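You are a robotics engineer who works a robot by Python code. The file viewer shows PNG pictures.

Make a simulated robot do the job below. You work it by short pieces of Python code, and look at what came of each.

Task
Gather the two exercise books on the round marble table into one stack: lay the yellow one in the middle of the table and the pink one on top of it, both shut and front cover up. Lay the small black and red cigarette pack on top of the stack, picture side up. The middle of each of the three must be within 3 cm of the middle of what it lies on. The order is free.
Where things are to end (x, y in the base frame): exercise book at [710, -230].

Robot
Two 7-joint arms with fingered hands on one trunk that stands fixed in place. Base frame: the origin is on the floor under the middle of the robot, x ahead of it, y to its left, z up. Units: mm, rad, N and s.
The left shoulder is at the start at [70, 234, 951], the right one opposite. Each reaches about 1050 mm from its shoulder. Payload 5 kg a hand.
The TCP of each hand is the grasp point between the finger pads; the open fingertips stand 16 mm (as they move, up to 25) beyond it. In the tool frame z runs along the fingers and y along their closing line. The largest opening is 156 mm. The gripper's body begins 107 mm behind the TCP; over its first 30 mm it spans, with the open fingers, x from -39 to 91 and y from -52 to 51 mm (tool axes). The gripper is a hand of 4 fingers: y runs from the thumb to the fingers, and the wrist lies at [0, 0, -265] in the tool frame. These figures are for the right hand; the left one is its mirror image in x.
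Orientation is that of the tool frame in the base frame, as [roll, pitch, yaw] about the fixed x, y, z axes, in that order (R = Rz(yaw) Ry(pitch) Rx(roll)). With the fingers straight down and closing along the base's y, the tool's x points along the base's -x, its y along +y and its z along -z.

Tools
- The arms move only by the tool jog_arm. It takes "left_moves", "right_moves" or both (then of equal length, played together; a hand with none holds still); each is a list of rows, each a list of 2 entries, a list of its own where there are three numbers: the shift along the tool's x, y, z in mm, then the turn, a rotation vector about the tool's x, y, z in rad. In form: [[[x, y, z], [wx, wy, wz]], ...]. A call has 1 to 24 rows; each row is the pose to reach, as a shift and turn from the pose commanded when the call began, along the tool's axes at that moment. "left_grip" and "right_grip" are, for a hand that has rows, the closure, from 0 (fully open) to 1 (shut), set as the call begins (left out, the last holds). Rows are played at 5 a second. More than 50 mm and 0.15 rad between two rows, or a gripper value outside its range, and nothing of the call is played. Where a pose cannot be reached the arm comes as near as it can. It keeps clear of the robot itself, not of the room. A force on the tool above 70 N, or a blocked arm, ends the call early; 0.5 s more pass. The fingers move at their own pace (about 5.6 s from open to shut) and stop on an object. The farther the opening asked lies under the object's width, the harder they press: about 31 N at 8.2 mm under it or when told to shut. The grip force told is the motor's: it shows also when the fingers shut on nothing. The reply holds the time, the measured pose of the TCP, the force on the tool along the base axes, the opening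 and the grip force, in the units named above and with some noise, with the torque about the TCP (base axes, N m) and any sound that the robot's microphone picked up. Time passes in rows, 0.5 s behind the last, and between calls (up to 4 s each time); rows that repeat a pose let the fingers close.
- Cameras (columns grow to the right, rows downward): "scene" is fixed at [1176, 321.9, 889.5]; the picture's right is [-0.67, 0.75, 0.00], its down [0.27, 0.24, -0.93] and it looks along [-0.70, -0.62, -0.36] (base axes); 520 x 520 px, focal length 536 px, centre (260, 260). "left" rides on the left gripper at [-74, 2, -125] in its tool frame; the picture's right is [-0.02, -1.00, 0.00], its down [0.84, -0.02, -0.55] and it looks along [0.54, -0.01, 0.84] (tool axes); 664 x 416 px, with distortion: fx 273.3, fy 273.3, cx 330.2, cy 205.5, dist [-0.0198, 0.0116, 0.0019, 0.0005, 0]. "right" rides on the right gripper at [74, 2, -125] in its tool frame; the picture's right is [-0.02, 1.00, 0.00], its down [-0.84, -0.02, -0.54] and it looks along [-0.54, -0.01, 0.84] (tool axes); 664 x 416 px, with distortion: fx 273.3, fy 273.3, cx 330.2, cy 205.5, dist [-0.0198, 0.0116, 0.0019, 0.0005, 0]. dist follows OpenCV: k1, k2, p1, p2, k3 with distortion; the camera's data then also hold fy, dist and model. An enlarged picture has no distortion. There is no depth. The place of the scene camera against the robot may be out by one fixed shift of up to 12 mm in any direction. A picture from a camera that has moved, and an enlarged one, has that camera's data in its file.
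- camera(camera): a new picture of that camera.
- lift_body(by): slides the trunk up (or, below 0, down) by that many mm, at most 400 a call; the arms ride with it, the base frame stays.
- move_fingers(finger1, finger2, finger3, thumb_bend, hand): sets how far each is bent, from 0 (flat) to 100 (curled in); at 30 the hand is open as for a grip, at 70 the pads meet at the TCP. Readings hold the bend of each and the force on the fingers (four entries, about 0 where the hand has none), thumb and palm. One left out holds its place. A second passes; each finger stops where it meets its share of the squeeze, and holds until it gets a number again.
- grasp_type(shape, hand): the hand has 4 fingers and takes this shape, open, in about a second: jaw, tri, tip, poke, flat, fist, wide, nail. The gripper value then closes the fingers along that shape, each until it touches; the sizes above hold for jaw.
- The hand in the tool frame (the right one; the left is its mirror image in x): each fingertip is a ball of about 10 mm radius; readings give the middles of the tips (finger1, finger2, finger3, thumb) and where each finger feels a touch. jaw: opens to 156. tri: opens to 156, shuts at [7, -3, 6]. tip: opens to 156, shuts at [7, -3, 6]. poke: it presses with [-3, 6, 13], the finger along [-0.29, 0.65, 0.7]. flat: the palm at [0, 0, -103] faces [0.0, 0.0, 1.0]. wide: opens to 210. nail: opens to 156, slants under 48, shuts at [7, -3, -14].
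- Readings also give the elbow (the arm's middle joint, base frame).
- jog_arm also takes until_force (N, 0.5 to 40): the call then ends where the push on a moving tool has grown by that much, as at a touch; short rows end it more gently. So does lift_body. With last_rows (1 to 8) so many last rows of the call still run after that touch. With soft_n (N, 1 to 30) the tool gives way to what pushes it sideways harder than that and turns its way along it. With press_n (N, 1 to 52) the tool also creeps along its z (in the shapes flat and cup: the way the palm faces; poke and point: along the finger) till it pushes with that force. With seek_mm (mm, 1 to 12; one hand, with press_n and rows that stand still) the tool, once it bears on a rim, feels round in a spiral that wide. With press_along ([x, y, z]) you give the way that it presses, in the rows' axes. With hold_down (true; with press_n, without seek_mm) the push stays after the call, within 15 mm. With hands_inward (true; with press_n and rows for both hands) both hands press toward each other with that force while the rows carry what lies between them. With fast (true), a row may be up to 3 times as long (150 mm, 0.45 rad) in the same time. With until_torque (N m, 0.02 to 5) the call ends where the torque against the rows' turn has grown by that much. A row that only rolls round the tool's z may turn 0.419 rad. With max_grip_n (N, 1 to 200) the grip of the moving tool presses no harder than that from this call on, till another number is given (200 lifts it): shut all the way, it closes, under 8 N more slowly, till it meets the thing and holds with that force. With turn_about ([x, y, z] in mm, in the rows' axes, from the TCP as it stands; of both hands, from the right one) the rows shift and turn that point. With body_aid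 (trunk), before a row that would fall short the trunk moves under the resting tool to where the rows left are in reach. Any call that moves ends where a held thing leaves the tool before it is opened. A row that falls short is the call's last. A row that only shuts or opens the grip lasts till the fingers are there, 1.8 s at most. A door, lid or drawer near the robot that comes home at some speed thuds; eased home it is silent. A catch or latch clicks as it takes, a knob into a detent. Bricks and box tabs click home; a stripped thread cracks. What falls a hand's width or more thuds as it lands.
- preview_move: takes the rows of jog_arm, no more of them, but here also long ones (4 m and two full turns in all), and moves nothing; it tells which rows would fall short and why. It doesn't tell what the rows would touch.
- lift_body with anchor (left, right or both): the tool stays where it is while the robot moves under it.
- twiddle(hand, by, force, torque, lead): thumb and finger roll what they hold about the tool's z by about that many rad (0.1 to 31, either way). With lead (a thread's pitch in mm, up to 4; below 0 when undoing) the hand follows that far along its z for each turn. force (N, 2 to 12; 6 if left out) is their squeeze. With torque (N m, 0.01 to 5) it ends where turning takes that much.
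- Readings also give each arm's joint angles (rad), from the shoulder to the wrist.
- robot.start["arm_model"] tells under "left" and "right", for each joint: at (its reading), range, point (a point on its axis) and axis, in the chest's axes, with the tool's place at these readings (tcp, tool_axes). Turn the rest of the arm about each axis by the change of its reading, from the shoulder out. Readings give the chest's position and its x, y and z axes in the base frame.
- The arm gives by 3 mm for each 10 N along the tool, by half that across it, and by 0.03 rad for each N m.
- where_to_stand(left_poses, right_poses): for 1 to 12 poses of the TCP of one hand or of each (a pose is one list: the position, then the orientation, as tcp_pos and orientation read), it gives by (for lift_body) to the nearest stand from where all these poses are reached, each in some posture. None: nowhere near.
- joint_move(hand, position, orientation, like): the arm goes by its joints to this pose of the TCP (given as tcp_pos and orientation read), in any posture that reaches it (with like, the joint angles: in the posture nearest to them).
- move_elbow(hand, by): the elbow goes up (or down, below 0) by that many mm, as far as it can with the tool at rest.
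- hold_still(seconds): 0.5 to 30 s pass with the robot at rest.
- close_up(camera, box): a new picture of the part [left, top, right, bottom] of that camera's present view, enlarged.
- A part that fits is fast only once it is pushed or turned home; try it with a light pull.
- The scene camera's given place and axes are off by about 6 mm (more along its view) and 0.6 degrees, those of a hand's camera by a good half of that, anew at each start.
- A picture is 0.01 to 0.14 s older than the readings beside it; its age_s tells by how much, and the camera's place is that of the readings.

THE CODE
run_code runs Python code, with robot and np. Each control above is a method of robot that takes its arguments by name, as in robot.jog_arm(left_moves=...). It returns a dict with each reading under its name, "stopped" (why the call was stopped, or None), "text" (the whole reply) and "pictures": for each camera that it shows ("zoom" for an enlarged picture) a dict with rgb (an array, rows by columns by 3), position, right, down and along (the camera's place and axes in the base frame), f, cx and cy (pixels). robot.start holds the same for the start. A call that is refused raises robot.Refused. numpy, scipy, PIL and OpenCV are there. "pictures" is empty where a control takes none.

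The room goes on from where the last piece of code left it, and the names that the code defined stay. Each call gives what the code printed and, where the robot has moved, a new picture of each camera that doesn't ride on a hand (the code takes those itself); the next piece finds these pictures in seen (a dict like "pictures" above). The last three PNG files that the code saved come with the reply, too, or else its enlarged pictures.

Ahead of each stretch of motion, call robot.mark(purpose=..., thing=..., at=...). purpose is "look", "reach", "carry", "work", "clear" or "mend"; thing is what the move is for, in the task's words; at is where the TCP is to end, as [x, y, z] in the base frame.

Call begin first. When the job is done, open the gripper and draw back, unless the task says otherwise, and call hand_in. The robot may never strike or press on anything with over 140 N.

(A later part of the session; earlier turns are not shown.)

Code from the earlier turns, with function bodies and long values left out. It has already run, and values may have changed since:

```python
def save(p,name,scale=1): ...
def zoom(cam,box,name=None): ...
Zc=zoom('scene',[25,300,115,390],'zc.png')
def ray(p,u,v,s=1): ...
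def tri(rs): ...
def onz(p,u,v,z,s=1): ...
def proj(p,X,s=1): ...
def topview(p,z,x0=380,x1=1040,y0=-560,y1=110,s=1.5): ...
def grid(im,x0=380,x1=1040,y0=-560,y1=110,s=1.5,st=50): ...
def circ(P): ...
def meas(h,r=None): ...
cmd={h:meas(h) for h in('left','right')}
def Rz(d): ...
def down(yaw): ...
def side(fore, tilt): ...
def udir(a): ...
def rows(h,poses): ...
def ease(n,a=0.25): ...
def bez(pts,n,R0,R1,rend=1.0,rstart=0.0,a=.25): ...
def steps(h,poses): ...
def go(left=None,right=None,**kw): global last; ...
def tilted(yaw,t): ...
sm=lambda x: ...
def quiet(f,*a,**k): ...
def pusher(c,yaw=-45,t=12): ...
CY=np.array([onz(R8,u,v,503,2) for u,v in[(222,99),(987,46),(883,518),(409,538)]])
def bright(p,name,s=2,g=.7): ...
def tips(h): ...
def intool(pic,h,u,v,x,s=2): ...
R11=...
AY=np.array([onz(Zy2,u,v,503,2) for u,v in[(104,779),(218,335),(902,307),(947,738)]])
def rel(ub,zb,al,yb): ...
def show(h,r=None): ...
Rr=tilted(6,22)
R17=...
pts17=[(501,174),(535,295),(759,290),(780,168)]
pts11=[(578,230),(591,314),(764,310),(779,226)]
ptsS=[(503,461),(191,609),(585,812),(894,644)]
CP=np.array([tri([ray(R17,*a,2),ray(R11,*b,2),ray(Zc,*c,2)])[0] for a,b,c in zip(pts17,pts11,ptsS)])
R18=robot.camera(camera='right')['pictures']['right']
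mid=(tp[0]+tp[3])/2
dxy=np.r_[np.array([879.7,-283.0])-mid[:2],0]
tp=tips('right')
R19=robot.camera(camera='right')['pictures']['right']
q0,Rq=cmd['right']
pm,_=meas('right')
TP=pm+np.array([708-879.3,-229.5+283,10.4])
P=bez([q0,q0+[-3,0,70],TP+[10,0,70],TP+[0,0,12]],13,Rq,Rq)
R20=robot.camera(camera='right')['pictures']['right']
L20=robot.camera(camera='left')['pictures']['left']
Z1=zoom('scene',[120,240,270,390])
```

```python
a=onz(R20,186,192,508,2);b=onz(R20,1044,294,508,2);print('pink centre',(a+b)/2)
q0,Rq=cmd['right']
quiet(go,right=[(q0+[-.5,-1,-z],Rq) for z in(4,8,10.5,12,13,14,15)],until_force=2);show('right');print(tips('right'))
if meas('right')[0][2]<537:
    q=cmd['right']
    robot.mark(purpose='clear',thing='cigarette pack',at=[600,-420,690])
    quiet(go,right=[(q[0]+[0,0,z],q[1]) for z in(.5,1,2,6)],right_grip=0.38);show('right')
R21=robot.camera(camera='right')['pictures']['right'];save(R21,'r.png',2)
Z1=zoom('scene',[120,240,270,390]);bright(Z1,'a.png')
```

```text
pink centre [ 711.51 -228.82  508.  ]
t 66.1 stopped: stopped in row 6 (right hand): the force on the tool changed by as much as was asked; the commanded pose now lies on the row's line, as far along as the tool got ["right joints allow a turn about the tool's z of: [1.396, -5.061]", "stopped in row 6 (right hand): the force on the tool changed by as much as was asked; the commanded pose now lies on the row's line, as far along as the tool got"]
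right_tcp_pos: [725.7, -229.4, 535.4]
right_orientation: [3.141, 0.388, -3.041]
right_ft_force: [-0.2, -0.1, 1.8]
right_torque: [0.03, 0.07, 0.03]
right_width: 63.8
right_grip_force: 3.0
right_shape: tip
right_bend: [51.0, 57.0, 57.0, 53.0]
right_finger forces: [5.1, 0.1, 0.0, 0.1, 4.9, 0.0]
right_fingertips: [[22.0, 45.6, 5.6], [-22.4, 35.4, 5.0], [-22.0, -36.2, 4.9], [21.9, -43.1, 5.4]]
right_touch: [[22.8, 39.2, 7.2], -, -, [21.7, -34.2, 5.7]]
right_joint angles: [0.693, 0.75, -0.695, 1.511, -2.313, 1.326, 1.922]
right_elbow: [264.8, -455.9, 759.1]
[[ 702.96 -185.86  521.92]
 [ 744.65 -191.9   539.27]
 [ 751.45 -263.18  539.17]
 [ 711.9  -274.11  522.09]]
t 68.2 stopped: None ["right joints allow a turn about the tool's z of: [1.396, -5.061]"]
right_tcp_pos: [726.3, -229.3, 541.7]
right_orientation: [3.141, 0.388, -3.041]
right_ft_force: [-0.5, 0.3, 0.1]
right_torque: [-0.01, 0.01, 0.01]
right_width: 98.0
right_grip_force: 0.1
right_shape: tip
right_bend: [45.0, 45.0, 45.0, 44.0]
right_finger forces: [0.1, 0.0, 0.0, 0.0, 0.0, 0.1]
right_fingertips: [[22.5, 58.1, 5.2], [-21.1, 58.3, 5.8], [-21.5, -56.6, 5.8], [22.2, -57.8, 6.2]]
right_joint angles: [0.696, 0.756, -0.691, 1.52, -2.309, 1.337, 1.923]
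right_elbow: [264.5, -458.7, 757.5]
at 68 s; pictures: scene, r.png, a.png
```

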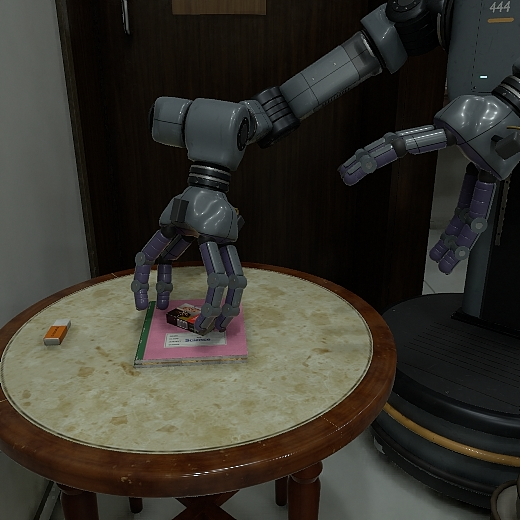

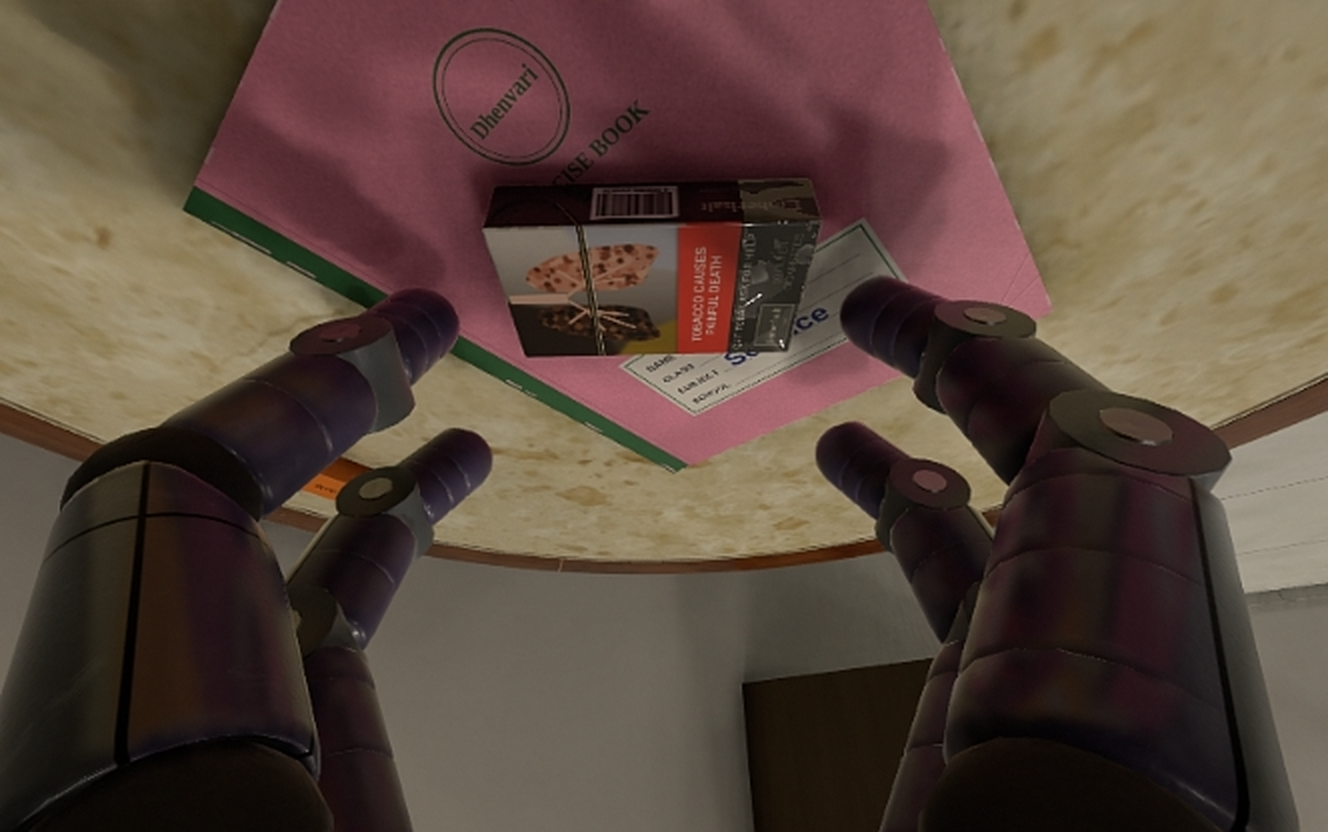

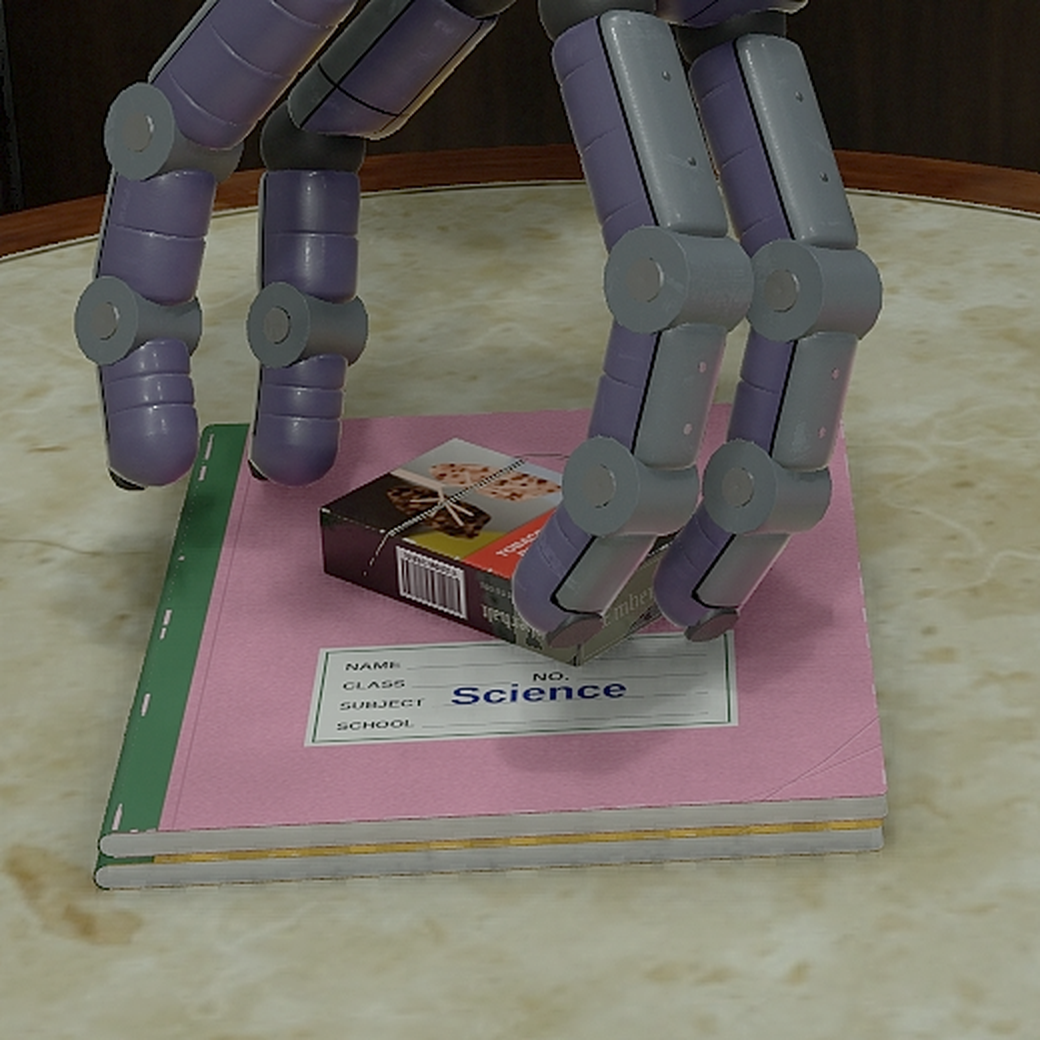

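```python
q0,Rq=cmd['right'];T=np.array([610,-340,690.])
P=bez([q0,q0+[-10,0,110],T],10,Rq,tilted(3,5));print(steps('right',P))
robot.mark(purpose='clear',thing='cigarette pack',at=T.tolist())
quiet(go,right=P,right_grip=0);show('right')
R22=robot.camera(camera='right')['pictures']['right'];save(R22,'r.png',2)
ZF=zoom('scene',[120,260,260,400]);save(ZF,'a.png',2)
ZE=zoom('scene',[25,300,115,390]);save(ZE,'b.png',1)
pk=np.array([onz(R21,*a,523.5,2) for a in[(483,228),(525,357),(796,351),(821,220)]]).mean(0)
pc=(onz(R21,182,209,508,2)+onz(R21,1053,308,508,2))/2
print('pack',pk,'pink',pc,'yellow',CY.mean(0),AY.mean(0))
```

```text
(np.float64(31.0), 0.04)
t 70.6 stopped: None ["right joints allow a turn about the tool's z of: [1.222, -4.887]"]
right_tcp_pos: [610.7, -340.4, 690.8]
right_orientation: [-3.139, 0.084, -3.086]
right_ft_force: [0.5, -0.2, -0.1]
right_torque: [-0.04, 0.03, 0.02]
right_width: 155.5
right_grip_force: 0.1
right_shape: tip
right_bend: [30.0, 30.0, 30.0, 30.0]
right_finger forces: [0.0, 0.1, 0.0, 0.0, 0.0, 0.1]
right_fingertips: [[22.4, 86.6, 6.0], [-21.2, 88.1, 5.6], [-22.2, -87.4, 5.9], [22.0, -88.7, 6.0]]
right_joint angles: [0.777, 1.03, -0.539, 1.676, -1.965, 1.82, 1.888]
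right_elbow: [226.2, -527.0, 829.2]
pack [ 710.23 -231.21  523.5 ] pink [ 711.5  -229.39  508.  ] yellow [ 708.08 -231.19  503.  ] [ 712.13 -224.8   503.  ]
at 71 s; pictures: scene, r.png, a.png, b.png
```

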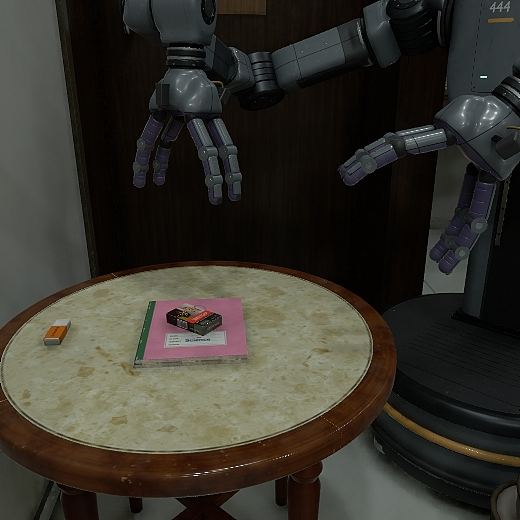

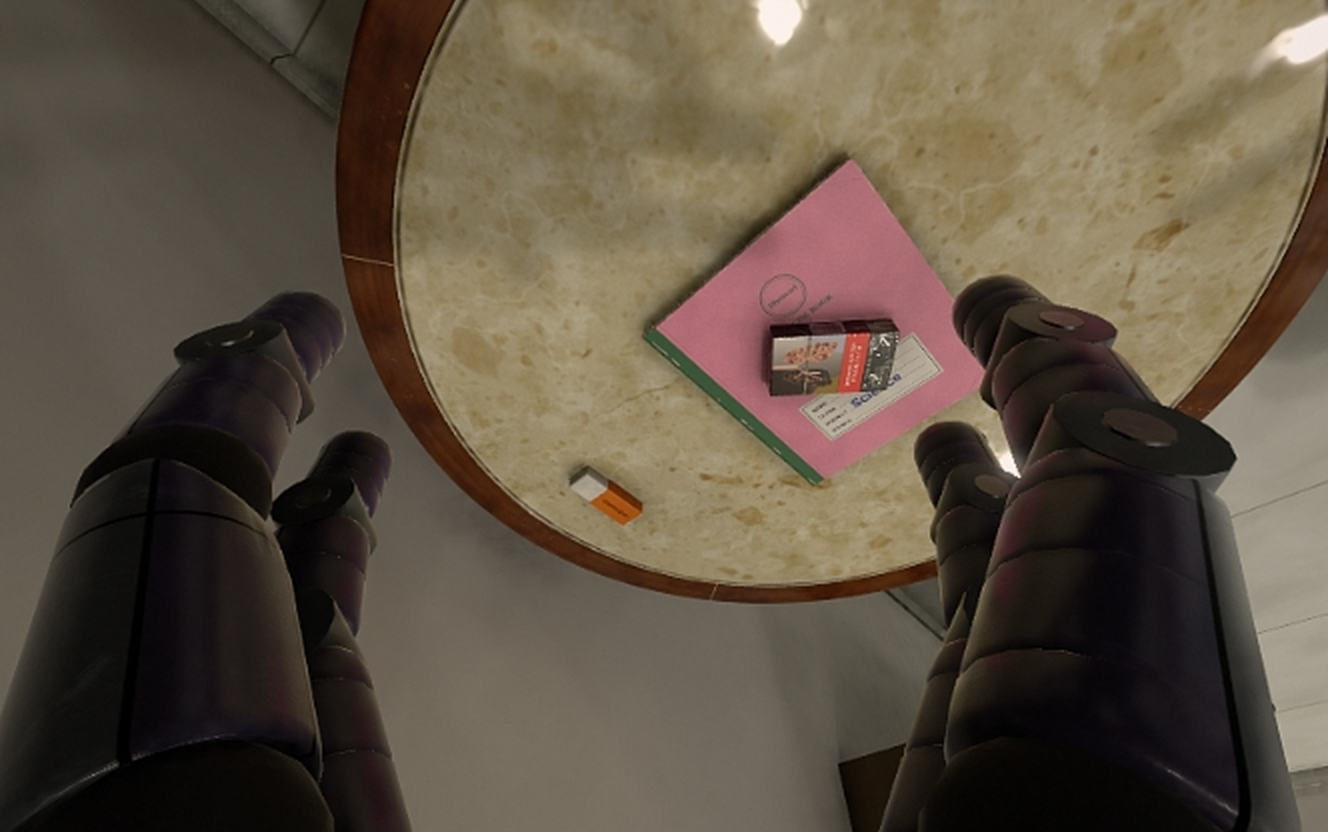

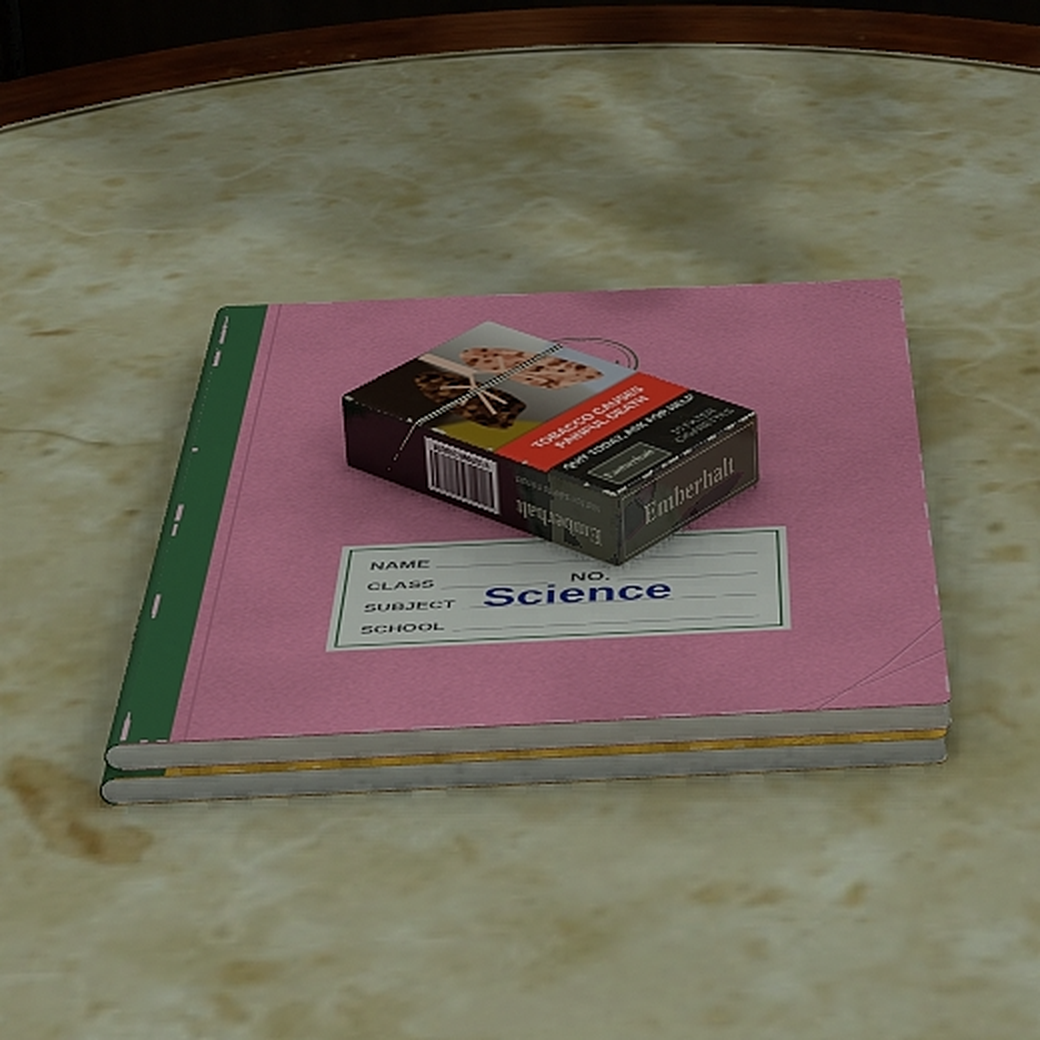

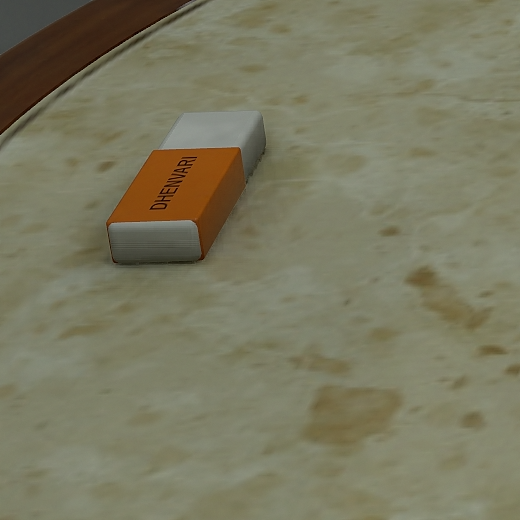

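Request:
hand_in()

```text
Handed in.
```

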